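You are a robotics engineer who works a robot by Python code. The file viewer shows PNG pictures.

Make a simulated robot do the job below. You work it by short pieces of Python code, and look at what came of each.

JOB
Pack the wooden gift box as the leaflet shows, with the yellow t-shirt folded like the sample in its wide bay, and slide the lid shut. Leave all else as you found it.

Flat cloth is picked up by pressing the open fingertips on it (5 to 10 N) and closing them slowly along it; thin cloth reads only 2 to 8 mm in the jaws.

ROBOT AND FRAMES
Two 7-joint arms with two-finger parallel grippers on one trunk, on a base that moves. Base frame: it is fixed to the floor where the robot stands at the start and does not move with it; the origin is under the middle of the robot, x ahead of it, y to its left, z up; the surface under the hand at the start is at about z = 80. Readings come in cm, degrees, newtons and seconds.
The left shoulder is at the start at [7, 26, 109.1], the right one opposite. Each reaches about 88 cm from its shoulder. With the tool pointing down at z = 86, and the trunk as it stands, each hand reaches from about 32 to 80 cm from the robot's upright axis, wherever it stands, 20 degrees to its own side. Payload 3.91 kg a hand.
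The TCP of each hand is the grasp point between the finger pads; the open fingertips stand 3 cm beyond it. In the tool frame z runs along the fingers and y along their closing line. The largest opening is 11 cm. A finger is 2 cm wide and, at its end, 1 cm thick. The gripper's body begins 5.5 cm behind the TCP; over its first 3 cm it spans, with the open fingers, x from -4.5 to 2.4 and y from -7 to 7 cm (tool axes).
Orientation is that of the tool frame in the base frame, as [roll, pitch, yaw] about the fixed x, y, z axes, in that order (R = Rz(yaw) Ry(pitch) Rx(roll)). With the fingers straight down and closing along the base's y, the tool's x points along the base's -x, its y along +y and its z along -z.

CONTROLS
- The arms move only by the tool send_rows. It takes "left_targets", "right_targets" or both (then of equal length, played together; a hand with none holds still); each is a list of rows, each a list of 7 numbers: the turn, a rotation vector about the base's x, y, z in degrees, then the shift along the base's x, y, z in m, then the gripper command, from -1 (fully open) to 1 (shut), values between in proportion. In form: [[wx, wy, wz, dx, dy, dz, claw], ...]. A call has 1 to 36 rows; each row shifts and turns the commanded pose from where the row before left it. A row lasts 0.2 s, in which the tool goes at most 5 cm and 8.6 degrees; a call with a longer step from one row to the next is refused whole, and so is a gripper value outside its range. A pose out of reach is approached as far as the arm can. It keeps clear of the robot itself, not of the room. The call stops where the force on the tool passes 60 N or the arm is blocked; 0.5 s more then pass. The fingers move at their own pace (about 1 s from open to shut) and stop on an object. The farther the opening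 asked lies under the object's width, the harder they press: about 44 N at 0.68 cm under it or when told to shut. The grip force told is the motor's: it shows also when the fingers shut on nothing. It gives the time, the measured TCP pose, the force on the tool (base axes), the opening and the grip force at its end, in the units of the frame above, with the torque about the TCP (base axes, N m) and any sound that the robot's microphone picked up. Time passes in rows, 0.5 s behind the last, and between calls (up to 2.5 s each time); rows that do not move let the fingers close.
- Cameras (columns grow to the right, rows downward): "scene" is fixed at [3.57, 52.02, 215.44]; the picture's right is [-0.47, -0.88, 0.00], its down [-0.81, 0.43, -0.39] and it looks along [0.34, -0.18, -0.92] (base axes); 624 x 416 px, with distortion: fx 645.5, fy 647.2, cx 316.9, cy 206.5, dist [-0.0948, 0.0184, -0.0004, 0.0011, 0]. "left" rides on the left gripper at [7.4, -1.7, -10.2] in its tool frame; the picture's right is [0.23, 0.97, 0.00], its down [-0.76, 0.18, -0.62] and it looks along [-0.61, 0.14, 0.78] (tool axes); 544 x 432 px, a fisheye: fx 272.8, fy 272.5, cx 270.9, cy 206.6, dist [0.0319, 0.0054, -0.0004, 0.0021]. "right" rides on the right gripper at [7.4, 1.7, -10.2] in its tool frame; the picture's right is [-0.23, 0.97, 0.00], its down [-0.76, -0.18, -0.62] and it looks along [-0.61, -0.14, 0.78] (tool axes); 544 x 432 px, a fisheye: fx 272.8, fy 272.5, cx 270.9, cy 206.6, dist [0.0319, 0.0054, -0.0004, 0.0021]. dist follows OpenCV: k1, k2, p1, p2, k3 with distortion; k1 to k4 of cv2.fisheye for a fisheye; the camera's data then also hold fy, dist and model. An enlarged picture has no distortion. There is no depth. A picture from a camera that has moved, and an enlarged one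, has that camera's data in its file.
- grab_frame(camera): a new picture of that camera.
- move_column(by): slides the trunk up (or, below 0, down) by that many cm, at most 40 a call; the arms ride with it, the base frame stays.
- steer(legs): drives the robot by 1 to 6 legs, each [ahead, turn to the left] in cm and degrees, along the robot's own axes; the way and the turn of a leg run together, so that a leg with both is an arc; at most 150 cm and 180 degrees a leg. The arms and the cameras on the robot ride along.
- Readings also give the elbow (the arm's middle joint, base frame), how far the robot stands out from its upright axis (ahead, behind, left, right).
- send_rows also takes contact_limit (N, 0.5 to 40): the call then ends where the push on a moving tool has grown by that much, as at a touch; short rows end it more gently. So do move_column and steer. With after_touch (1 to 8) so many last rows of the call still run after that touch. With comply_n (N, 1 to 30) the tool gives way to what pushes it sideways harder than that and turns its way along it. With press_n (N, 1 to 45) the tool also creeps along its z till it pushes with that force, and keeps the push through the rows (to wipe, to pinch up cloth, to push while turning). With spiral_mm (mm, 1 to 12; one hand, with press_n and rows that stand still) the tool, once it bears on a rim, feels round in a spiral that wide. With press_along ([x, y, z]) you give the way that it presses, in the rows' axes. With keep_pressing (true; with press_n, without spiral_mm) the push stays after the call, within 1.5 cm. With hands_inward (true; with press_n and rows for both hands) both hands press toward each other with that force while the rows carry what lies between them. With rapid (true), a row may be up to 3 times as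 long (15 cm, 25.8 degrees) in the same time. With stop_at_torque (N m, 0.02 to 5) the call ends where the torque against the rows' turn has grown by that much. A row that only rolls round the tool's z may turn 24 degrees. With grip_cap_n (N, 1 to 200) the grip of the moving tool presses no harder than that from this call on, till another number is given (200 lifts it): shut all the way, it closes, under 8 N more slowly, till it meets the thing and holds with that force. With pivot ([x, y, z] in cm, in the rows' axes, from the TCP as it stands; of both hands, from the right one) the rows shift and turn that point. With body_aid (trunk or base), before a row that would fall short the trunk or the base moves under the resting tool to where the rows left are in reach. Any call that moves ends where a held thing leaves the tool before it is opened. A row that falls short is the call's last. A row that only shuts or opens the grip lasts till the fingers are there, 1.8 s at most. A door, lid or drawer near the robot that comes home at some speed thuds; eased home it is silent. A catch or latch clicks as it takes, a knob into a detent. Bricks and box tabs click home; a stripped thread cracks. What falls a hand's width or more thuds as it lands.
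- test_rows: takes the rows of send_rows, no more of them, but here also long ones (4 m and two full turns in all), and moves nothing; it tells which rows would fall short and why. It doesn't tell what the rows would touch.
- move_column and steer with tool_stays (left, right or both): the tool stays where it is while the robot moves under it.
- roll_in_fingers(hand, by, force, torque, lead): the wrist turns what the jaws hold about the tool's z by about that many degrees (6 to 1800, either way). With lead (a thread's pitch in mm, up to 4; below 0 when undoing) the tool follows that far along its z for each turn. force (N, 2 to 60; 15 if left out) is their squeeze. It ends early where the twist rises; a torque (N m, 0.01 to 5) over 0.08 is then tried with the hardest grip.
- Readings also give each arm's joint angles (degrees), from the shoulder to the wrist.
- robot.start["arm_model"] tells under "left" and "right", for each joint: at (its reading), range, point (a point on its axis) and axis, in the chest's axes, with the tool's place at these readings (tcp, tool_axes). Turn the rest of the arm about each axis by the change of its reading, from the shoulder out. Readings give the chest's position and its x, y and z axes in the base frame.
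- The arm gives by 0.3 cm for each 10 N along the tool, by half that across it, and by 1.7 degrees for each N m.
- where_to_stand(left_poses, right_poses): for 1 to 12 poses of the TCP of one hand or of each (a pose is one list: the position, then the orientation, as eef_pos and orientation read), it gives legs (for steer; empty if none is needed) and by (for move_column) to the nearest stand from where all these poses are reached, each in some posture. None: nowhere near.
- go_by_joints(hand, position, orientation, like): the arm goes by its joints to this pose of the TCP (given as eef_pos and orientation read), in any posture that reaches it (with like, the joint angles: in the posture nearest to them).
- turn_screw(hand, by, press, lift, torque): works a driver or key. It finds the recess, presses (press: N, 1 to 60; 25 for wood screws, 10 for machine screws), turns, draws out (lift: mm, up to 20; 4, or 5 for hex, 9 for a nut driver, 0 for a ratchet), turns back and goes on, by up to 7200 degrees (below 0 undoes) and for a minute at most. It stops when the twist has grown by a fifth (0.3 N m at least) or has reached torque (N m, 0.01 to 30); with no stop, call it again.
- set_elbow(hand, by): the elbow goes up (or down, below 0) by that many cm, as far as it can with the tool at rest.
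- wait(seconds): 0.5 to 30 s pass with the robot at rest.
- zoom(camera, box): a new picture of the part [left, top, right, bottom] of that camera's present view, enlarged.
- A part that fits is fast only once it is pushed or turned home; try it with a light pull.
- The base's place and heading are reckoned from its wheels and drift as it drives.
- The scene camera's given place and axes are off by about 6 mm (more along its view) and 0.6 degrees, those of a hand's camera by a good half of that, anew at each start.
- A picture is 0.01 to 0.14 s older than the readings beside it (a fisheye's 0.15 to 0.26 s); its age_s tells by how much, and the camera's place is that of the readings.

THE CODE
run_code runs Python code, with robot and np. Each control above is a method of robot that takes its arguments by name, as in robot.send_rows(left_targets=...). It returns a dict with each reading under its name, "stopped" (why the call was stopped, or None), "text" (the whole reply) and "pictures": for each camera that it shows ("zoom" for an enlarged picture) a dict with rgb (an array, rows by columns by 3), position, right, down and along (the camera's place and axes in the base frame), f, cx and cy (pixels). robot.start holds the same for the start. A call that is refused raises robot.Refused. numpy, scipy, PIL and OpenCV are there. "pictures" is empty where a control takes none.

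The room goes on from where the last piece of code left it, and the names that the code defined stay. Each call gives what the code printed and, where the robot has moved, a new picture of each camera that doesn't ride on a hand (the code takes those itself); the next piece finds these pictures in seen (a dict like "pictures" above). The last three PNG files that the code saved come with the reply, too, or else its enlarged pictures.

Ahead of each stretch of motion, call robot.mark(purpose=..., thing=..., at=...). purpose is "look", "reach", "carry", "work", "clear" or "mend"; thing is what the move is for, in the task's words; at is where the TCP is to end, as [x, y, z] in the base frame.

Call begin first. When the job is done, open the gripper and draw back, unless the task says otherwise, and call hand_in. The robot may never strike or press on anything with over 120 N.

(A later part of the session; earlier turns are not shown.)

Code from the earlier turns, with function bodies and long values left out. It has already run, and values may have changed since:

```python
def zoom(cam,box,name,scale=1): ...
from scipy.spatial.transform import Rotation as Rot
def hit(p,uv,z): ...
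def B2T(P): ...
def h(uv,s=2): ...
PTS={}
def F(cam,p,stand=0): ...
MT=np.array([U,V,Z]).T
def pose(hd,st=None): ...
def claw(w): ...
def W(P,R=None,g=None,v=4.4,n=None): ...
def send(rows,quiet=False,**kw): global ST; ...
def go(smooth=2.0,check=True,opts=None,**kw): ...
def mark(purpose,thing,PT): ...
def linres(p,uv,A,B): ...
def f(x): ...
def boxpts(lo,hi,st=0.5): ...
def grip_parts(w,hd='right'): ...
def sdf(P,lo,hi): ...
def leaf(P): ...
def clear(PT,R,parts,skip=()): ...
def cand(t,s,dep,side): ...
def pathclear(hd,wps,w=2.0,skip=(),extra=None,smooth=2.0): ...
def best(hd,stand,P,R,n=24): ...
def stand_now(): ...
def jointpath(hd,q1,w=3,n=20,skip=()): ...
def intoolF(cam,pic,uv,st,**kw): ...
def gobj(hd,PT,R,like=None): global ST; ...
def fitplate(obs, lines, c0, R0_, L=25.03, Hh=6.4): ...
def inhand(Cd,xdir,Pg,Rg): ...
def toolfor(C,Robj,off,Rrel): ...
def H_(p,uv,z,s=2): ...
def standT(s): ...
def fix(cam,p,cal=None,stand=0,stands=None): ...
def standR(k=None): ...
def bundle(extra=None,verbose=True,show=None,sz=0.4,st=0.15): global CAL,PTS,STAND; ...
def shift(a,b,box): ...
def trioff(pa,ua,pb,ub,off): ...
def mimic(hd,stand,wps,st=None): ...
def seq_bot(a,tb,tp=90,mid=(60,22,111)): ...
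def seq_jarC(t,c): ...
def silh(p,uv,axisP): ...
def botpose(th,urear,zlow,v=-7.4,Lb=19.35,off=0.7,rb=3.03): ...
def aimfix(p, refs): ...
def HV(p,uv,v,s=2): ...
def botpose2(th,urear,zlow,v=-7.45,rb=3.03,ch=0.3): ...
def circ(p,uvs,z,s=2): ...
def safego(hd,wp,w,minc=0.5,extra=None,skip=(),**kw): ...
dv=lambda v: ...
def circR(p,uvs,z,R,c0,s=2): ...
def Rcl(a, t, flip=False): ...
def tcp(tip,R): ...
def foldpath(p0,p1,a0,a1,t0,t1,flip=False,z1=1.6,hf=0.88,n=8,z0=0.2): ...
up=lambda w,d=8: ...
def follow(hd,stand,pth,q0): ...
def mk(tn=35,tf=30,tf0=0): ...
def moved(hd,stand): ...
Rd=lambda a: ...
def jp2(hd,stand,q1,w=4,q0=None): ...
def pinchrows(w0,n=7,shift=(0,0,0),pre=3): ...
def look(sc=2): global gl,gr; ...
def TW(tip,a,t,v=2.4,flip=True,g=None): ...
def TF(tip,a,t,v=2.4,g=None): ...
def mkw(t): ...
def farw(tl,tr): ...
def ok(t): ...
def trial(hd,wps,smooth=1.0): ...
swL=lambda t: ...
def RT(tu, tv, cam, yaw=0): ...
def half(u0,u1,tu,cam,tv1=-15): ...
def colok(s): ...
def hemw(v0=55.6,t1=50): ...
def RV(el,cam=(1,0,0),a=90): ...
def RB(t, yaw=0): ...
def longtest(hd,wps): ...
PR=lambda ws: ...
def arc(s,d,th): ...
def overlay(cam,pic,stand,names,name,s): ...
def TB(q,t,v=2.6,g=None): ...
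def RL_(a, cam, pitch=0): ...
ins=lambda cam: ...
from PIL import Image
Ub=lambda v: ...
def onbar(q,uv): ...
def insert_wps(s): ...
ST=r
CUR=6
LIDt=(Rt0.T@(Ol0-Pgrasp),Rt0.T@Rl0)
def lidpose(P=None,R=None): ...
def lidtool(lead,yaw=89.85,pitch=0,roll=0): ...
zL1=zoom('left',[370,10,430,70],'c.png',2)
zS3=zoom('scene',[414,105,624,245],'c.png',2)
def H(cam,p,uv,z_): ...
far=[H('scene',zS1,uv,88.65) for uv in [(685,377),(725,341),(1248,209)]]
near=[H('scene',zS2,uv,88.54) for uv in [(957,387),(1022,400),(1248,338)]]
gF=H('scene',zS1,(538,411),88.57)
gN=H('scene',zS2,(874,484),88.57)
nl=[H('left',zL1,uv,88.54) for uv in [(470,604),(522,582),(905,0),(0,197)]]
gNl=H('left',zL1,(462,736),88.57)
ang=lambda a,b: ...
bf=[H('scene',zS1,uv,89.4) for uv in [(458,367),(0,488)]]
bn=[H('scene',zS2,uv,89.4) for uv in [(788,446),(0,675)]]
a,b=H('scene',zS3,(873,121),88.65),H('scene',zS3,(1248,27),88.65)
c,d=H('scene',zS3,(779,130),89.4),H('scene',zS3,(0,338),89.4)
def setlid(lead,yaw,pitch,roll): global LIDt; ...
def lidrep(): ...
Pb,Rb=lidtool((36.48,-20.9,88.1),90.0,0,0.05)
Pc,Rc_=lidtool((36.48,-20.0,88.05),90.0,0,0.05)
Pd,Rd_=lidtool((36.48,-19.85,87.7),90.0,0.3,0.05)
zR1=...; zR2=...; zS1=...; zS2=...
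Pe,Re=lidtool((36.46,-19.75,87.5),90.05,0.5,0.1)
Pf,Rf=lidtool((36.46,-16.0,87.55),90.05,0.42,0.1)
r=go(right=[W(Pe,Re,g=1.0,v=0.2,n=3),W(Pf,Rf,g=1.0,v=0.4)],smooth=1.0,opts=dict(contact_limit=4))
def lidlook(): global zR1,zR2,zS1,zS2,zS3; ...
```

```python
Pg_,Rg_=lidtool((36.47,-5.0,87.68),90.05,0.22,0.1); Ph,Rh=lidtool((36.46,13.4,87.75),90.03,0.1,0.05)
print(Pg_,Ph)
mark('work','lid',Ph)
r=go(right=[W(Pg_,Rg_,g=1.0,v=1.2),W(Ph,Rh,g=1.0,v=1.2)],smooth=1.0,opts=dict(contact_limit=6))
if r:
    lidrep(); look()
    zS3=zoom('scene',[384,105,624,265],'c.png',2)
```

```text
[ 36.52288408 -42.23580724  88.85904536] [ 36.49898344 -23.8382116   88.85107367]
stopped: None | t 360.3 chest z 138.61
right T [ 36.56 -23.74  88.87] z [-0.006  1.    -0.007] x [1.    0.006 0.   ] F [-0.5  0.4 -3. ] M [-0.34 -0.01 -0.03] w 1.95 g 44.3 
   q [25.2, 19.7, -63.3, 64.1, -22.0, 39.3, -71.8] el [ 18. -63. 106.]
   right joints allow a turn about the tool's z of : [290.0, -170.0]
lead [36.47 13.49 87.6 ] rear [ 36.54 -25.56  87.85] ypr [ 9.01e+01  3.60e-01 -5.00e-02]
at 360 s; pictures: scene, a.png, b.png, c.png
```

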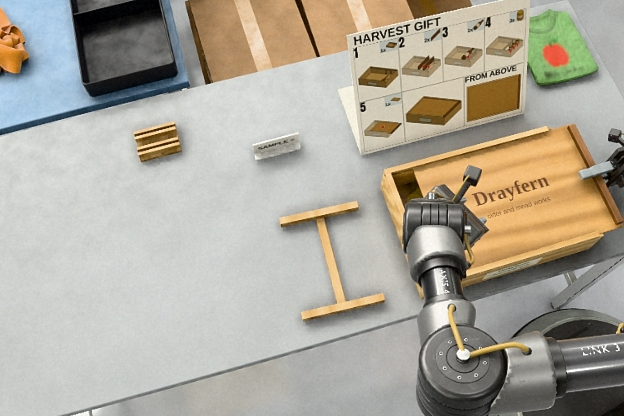

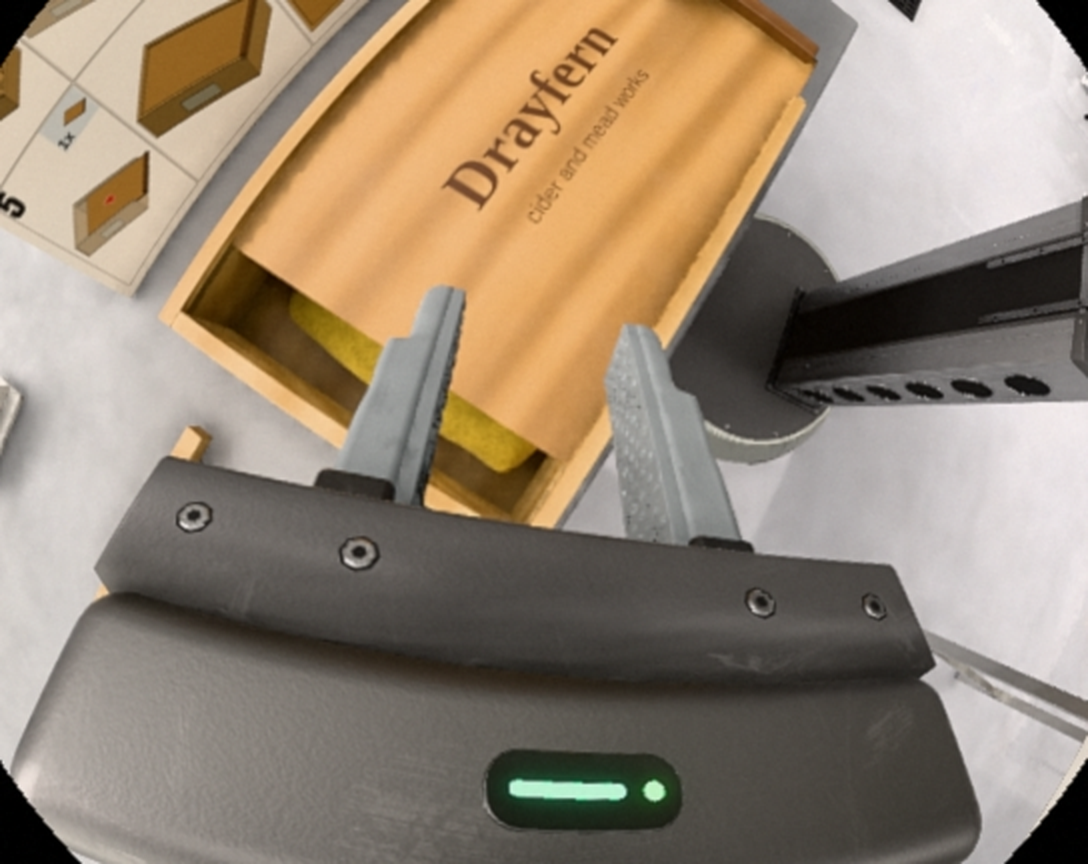

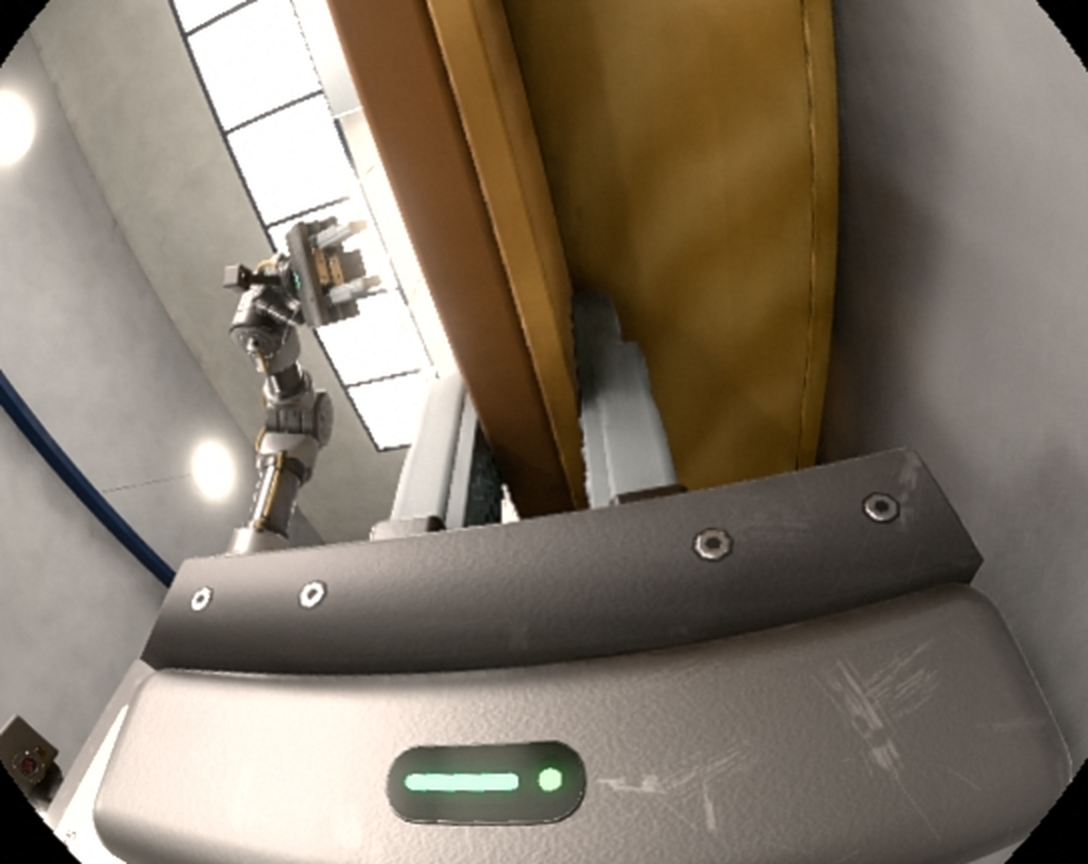

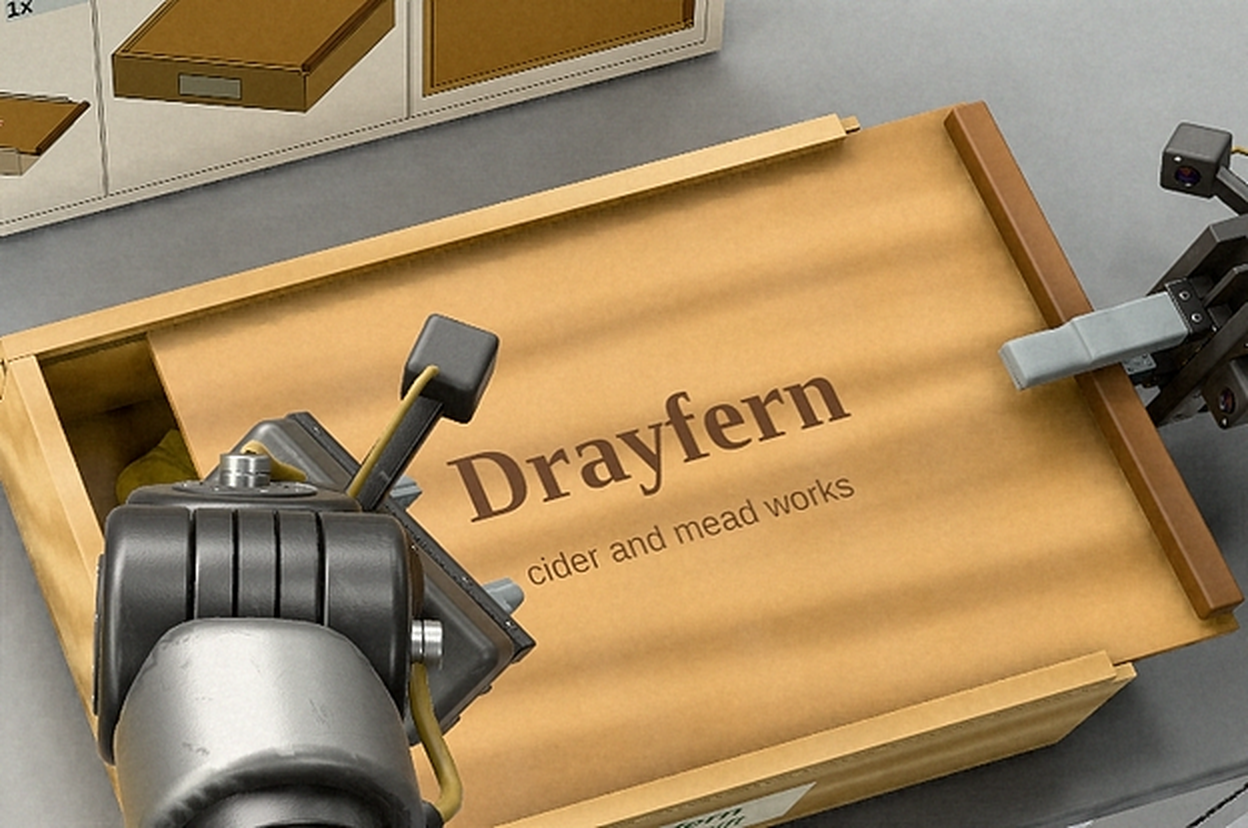

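```python
Rp=RL_(90,-1); P0,R0=pose('right')
mark('clear','lid',(36.5,-29.2,90.8))
r=send({'right':[[0,0,0,0,0,0,claw(3.2)]]})
g=claw(3.2)
if r['right_width']>2.8:
    r=go(right=[W((36.52,-29.5,88.87),Rp,g=g,v=2.2),W((36.5,-29.6,90.0),Rp,g=g,v=1.2),W((36.5,-29.0,90.8),Rp,g=g,v=1.2)],smooth=1.0)
    if r and not r['stopped']:
        mark('work','lid',(36.5,-22.8,90.8))
        r=go(right=[W((36.5,-23.5,90.8),Rp,g=g,v=0.5),W((36.5,-22.55,90.8),Rp,g=g,v=0.12)],smooth=1.0,opts=dict(contact_limit=7))
        if r:
            print(r['text'][-400:])
            zS3=zoom('scene',[374,105,624,272],'c.png',2)
            zA=zoom('left',[60,120,130,190],'a.png',1)
            zB=zoom('left',[360,10,430,80],'b.png',1)
```

```text
stopped: None | t 361.3 chest z 138.61
right T [ 36.44 -23.78  88.93] z [-0.006  1.    -0.007] x [1.    0.006 0.   ] F [-0.6  0.2 -0.2] M [ 0.07 -0.05 -0.04] w 3.15 g 0.1 
   q [25.1, 19.9, -63.2, 64.5, -22.0, 39.1, -71.7] el [ 18. -63. 106.]
   left_mean force : [0.06, -0.29, -0.15]
   right_mean force : [-0.46, 0.38, -0.87]
   right joints allow a turn about the tool's z of : [290.0, -170.0]
stopped: None | t 362.9 chest z 138.58
right T [ 36.55 -28.96  90.72] z [-0.004  1.     0.   ] x [1.    0.004 0.002] F [-0.4  0.1  0.1] M [ 0.04 -0.05 -0.02] w 3.15 g 0.0 
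   q [22.2, 26.8, -57.8, 72.0, -26.5, 39.1, -72.4] el [ 17. -68. 107.]
   right joints allow a turn about the tool's z of : [280.0, -160.0]
stopped: stopped in row 16 (right hand): the force on the tool changed by as much as was asked; the commanded pose now lies on the row's line, as far along as the tool got | t 366.6 chest z 138.58
right T [ 36.49 -23.47  90.78] z [-0.001  1.     0.002] x [ 1.     0.001 -0.002] F [-0.3 -0.5  0.2] M [ 0.04 -0.05 -0.02] w 3.15 g 0.1 
   q [23.7, 20.4, -59.0, 68.9, -25.2, 35.6, -72.3] el [ 17. -64. 106.]
   right joints allow a turn about the tool's z of : [280.0, -160.0]
   stopped in row 16 (right hand) : the force on the tool changed by as much as was asked; the commanded pose now lies on the row's line, as far along as the tool got
 travel left (down, up): [-89.6, 4.4]
robot x, y, heading: [-17.12, -29.05, -0.2]
stands out: [53.0, 28.0, 69.0, 45.0]
chest position: [-17.24, -29.33, 138.58]
chest axes: [[1.0, -0.0039, 0.0], [0.0039, 1.0, 0.0001], [0.0, -0.0001, 1.0]]
stopped in row 16 (right hand): the force on the tool changed by as much as was asked; the commanded pose now lies on the row's line, as far along as the tool got
at 367 s; pictures: scene, c.png, a.png, b.png
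```

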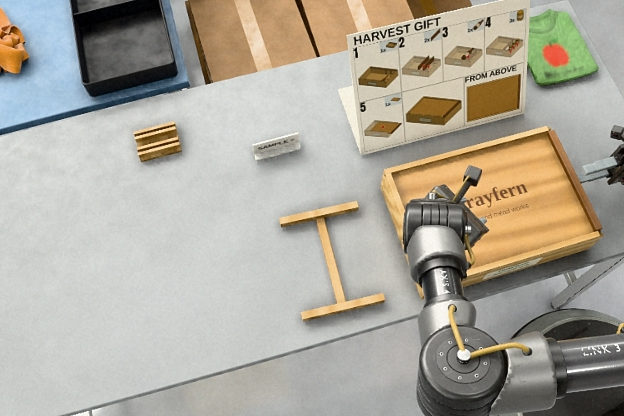

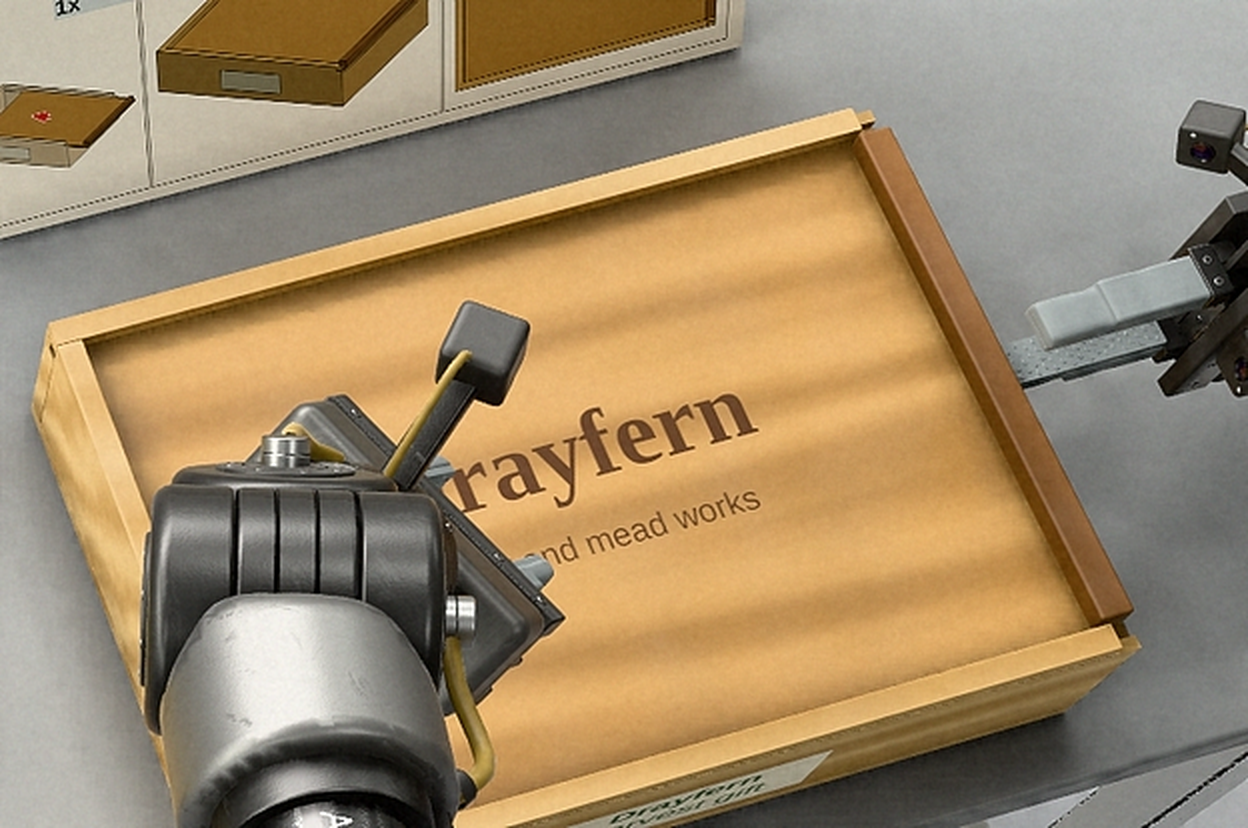

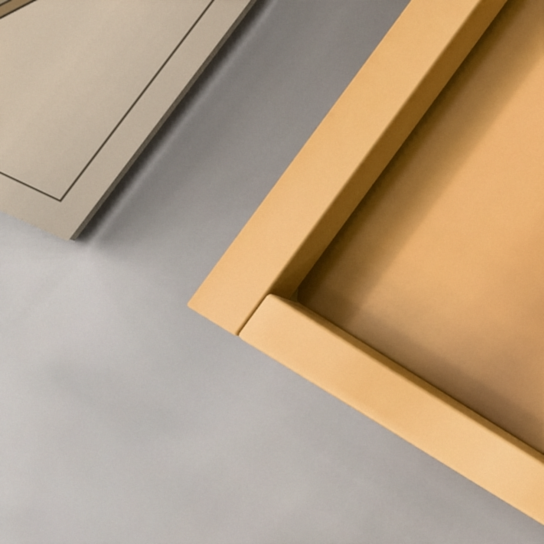

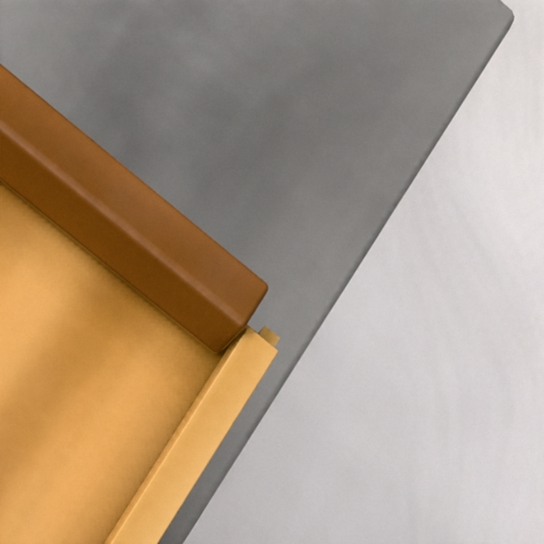

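```python
zS1=zoom('scene',[528,112,576,144],'a.png',2)
zS2=zoom('scene',[570,212,618,244],'b.png',2)
zB=zoom('left',[380,32,412,64],'c.png',2)
print(ST['text'])
```

```text
time: 366.6
left_eef_pos: [27.86, 8.07, 108.22]
left_orientation: [179.7, -39.8, -77.8]
left_wrist_force: [-0.2, -0.4, -0.2]
left_ft_torque: [0.08, -0.01, 0.04]
left_width: 4.18
left_grasp_force: 0.1
left_joint angles: [89.4, 74.6, -109.4, 107.6, -42.3, 22.1, -131.4]
left_elbow: [2.8, 32.3, 137.4]
right_eef_pos: [28.15, -29.01, 90.64]
right_orientation: [-89.9, 0.0, -10.6]
right_wrist_force: [-0.4, -0.4, 0.2]
right_ft_torque: [0.03, -0.06, -0.02]
right_width: 3.15
right_grasp_force: 0.1
right_joint angles: [23.7, 20.4, -59.0, 68.9, -25.2, 35.6, -72.3]
right_elbow: [5.7, -66.1, 105.9]
right joints allow a turn about the tool's z of: [280.0, -160.0]
trunk travel left (down, up): [-89.6, 4.4]
robot x, y, heading: [-17.12, -29.05, -0.2]
stands out: [53.0, 28.0, 69.0, 45.0]
chest position: [-17.24, -29.33, 138.58]
chest axes: [[1.0, -0.0039, 0.0], [0.0039, 1.0, 0.0001], [0.0, -0.0001, 1.0]]
stopped in row 16 (right hand): the force on the tool changed by as much as was asked; the commanded pose now lies on the row's line, as far along as the tool got
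at 367 s; pictures: a.png, b.png, c.png
```

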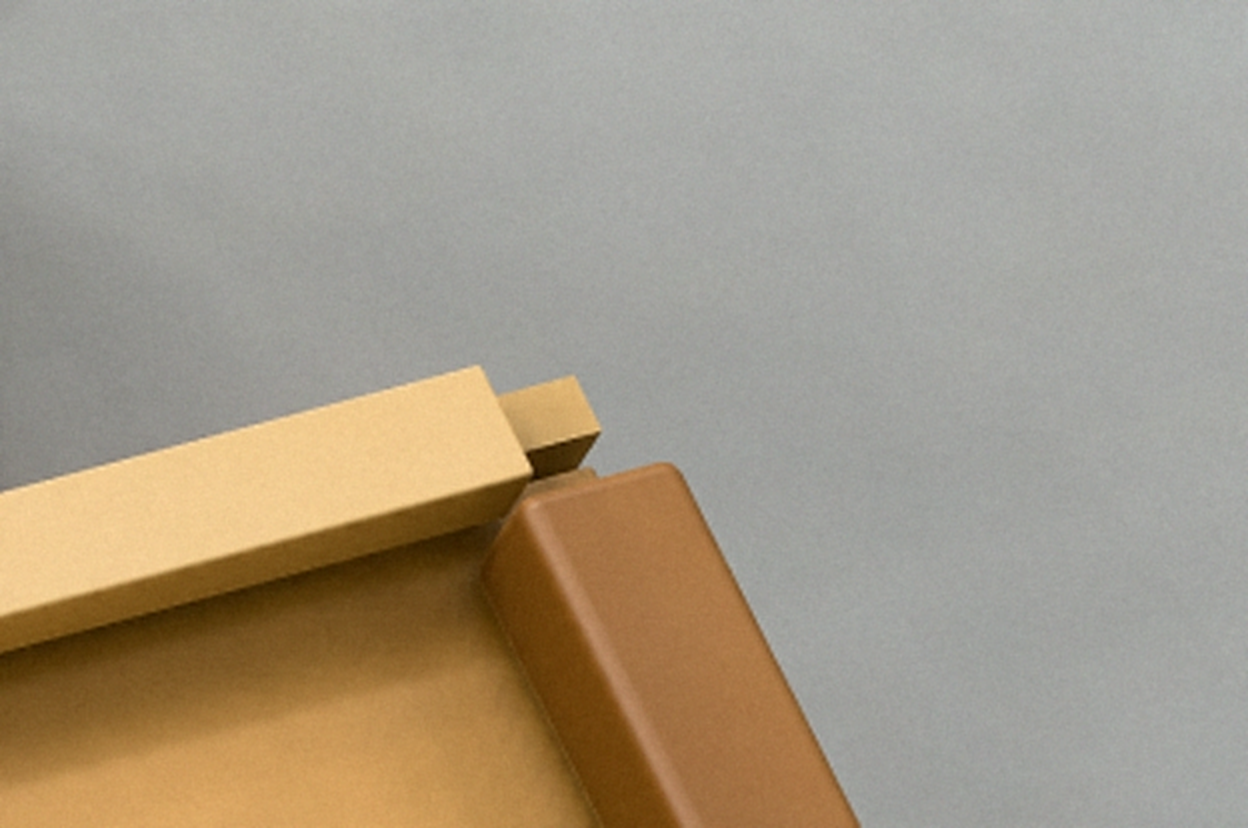

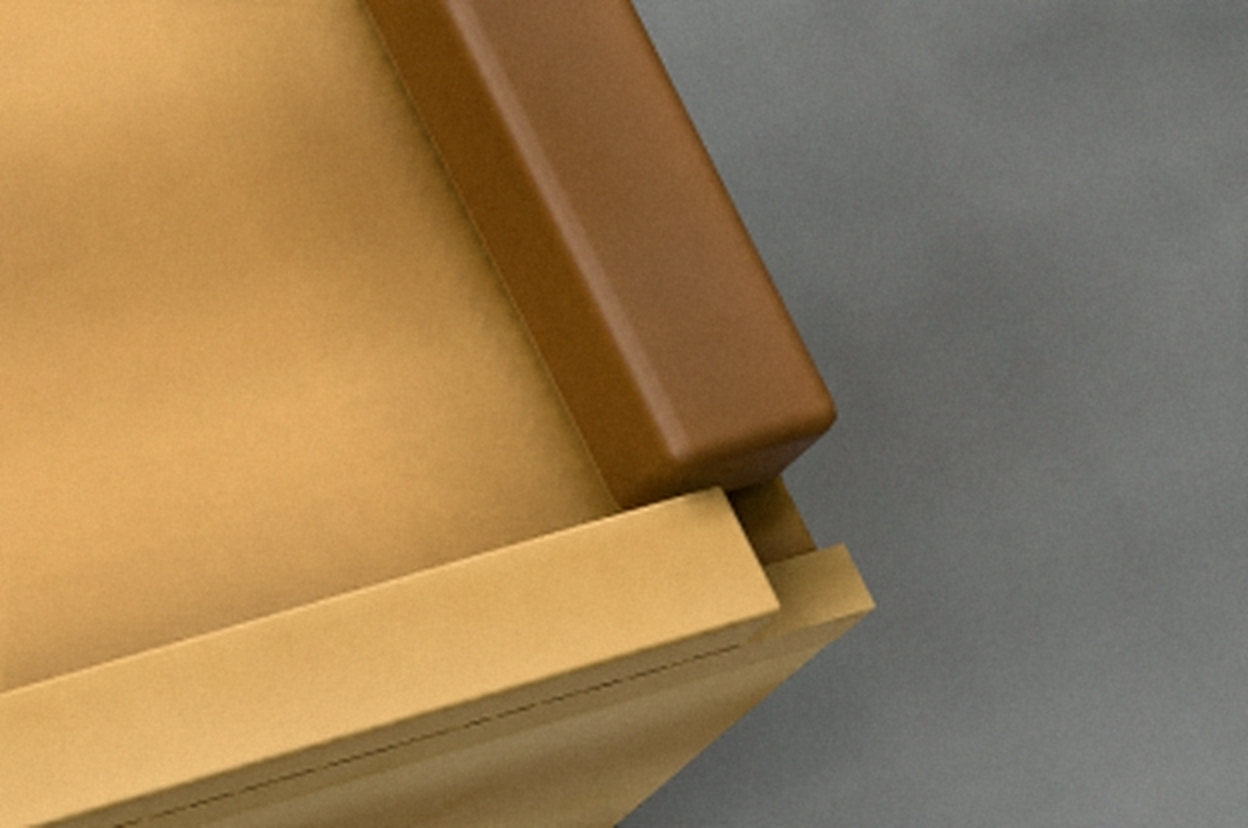

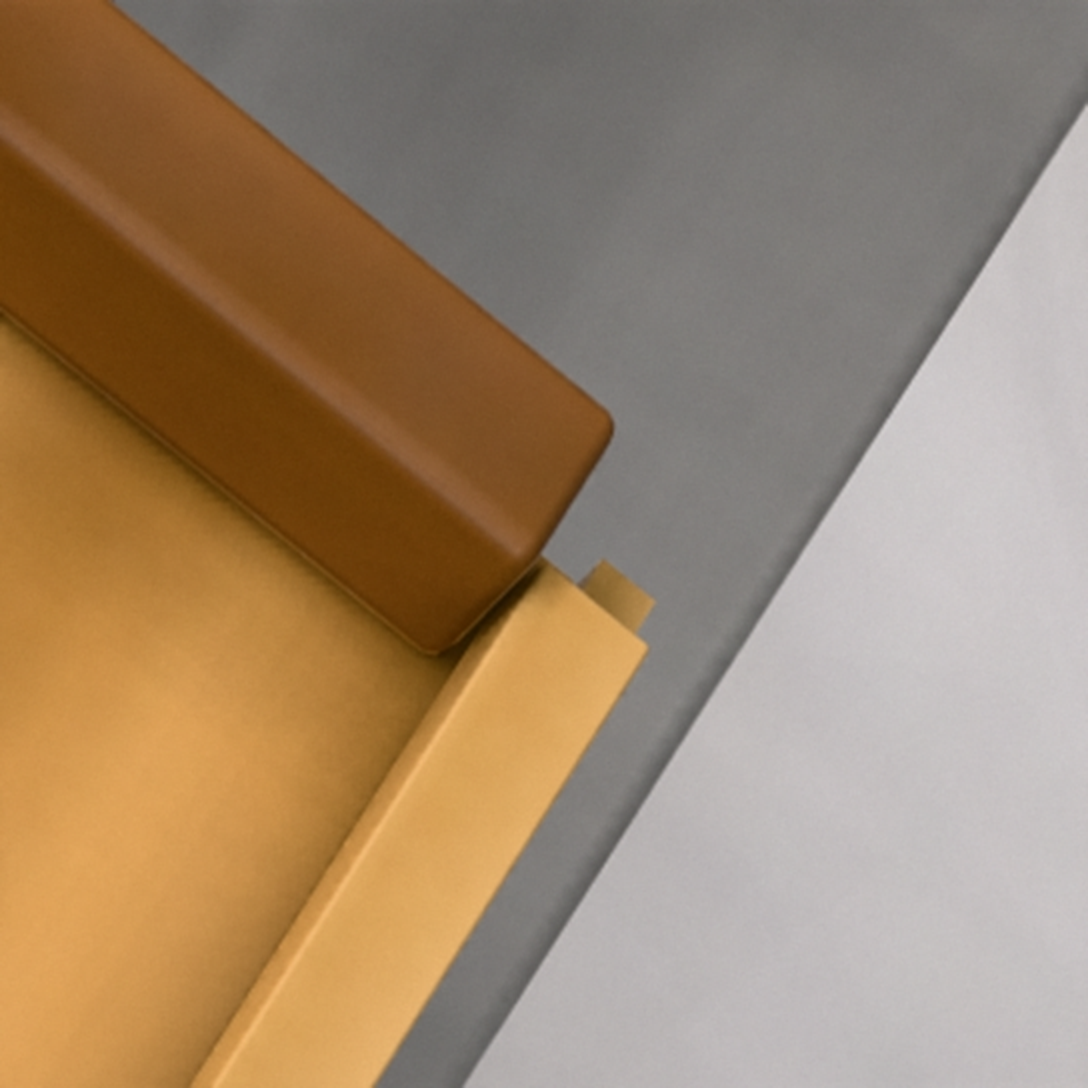

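```python
print('far: lid rear',H('scene',zS1,(590,468),88.35).round(2),'guide end',H('scene',zS1,(600,431),88.57).round(2),'bar outer',H('scene',zS1,(676,463),89.7).round(2),'lip',H('scene',zS1,(480,365),89.38).round(2))
print('near: lid rear',H('scene',zS2,(814,549),88.35).round(2),'guide end',H('scene',zS2,(845,544),88.57).round(2),'bar outer',H('scene',zS2,(836,414),89.7).round(2),'lip',H('scene',zS2,(779,609),89.38).round(2))
print('before: guides',gF.round(2),gN.round(2))
zA=zoom('left',[80,135,130,185],'a.png',2)
zC=zoom('scene',[376,160,436,200],'b.png',2)
zD=zoom('right',[200,0,440,240],'c.png',2)
```

```text
far: lid rear [ 49.63 -20.42  88.35] guide end [ 49.86 -20.54  88.57] bar outer [ 48.87 -20.42  89.7 ] lip [ 50.44 -19.33  89.38]
near: lid rear [ 23.31 -20.43  88.35] guide end [ 23.23 -20.58  88.57] bar outer [ 24.06 -20.39  89.7 ] lip [ 22.66 -19.32  89.38]
before: guides [ 49.86 -20.55  88.57] [ 23.22 -20.57  88.57]
at 367 s; pictures: a.png, b.png, c.png
```

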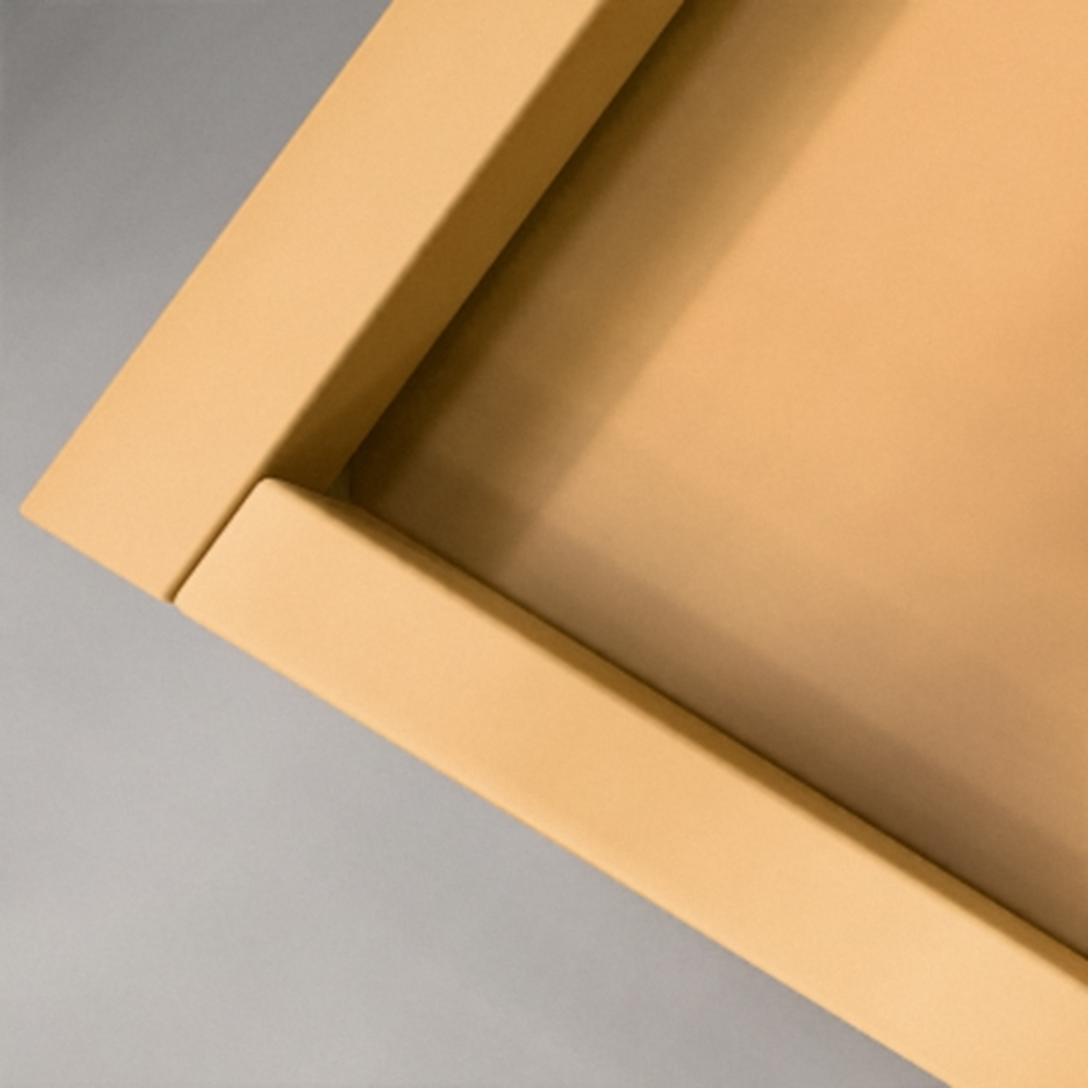

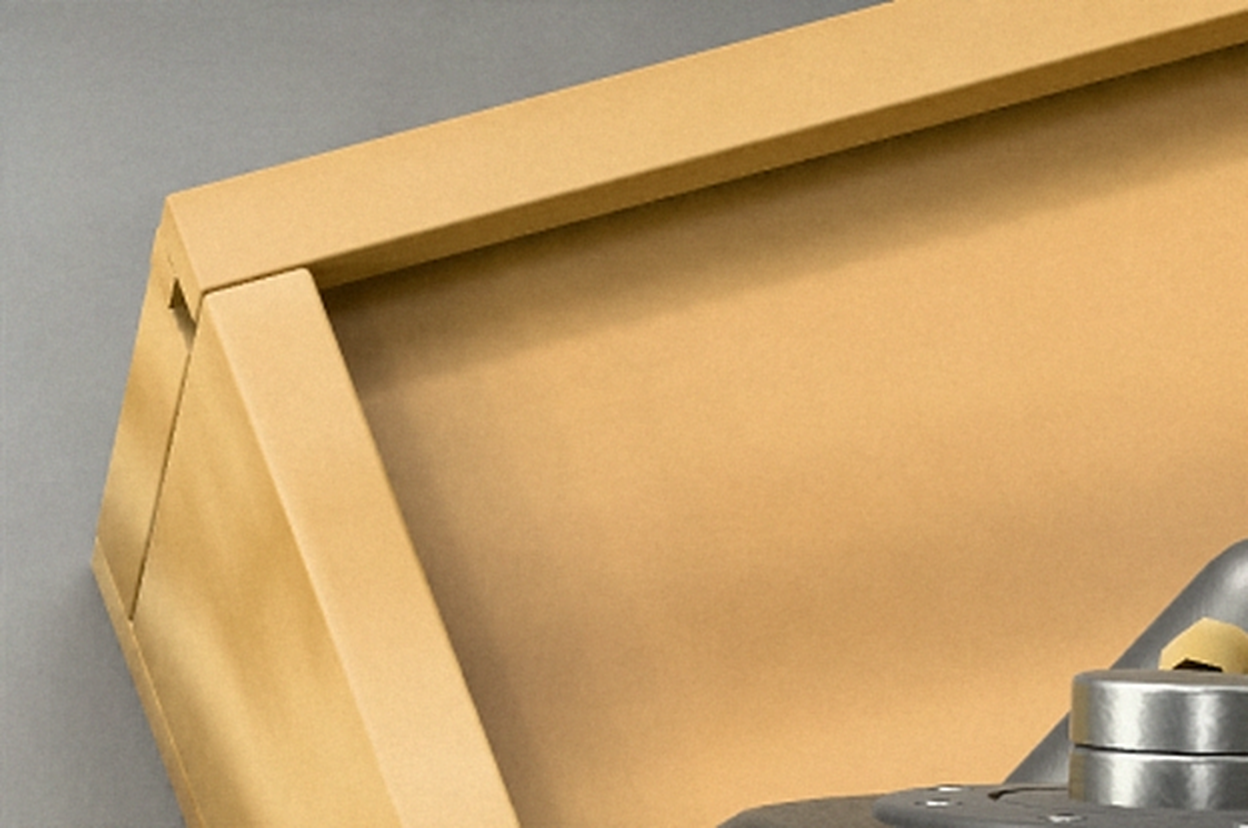

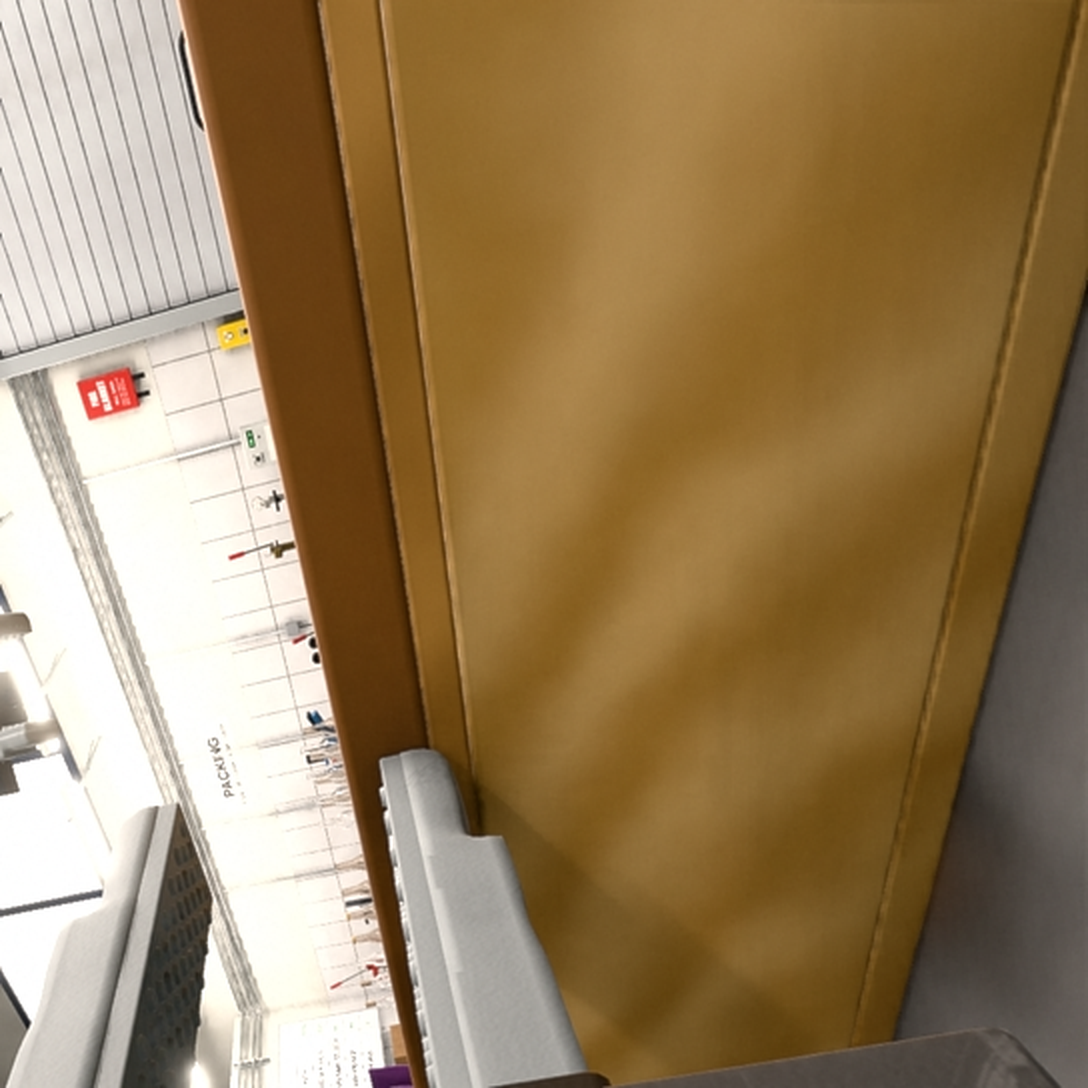

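```python
Pz=np.array([35.0,-37.0,101.0])
mark('clear','lid',Pz)
r=go(right=[W((36.5,-27.5,91.5),Rp,g=claw(3.6),v=3),W(Pz,Rp,g=-1.0,v=4)])
if r:
    zS3=zoom('scene',[374,105,624,305],'c.png',2)
    p0=robot.start['pictures']['scene']['rgb']; p1=robot.grab_frame(camera='scene')['pictures']['scene']['rgb']
    Image.fromarray(np.vstack([p0,p1]).astype(np.uint8)).resize((936,1248),Image.LANCZOS).save('a.png')
```

```text
stopped: None | t 368.4 chest z 138.58
right T [ 34.98 -36.91 101.06] z [0.004 1.    0.002] x [ 1.    -0.004  0.002] F [-0.5  0.2  0.3] M [ 0.02 -0.05 -0.03] w 11.01 g 0.1 
   q [15.1, 43.6, -47.8, 99.9, -25.4, 31.3, -60.4] el [ 13. -79. 111.]
   right joints allow a turn about the tool's z of : [250.0, -120.0]
at 368 s; pictures: scene, c.png, a.png
```

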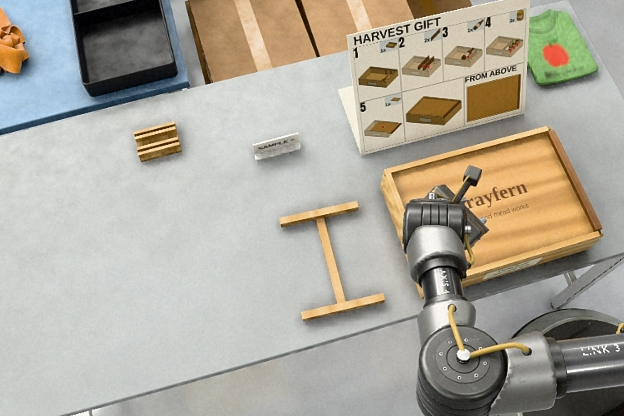

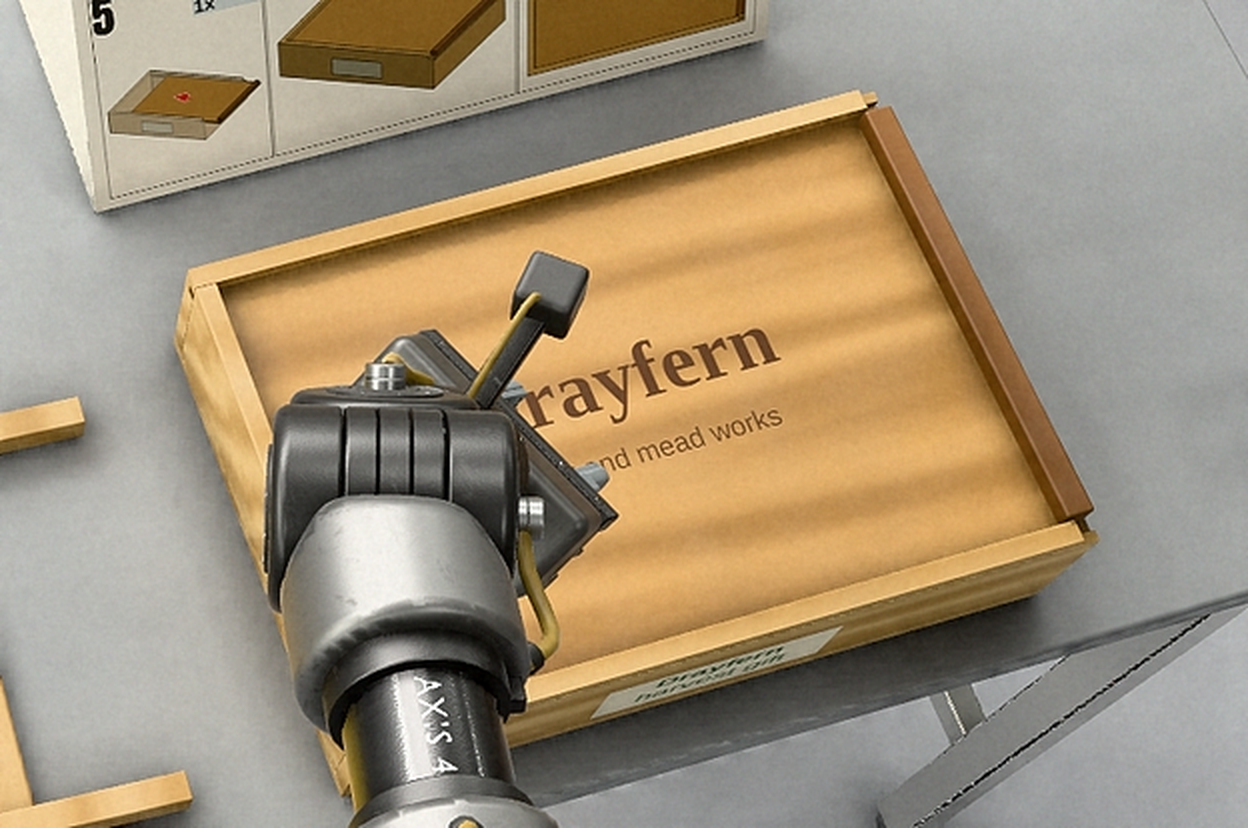

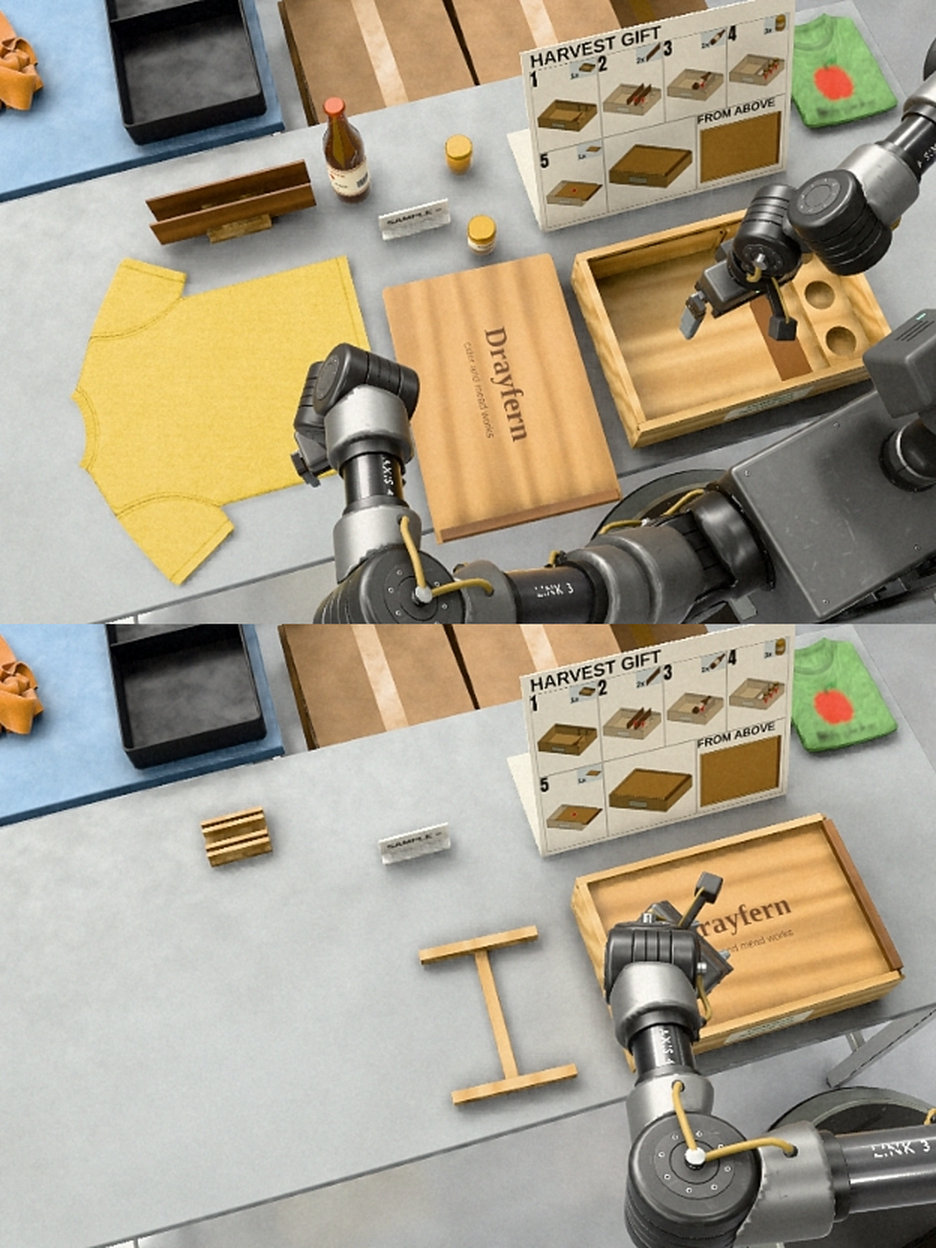

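Request:
hand_in()

```text
Handed in.
```

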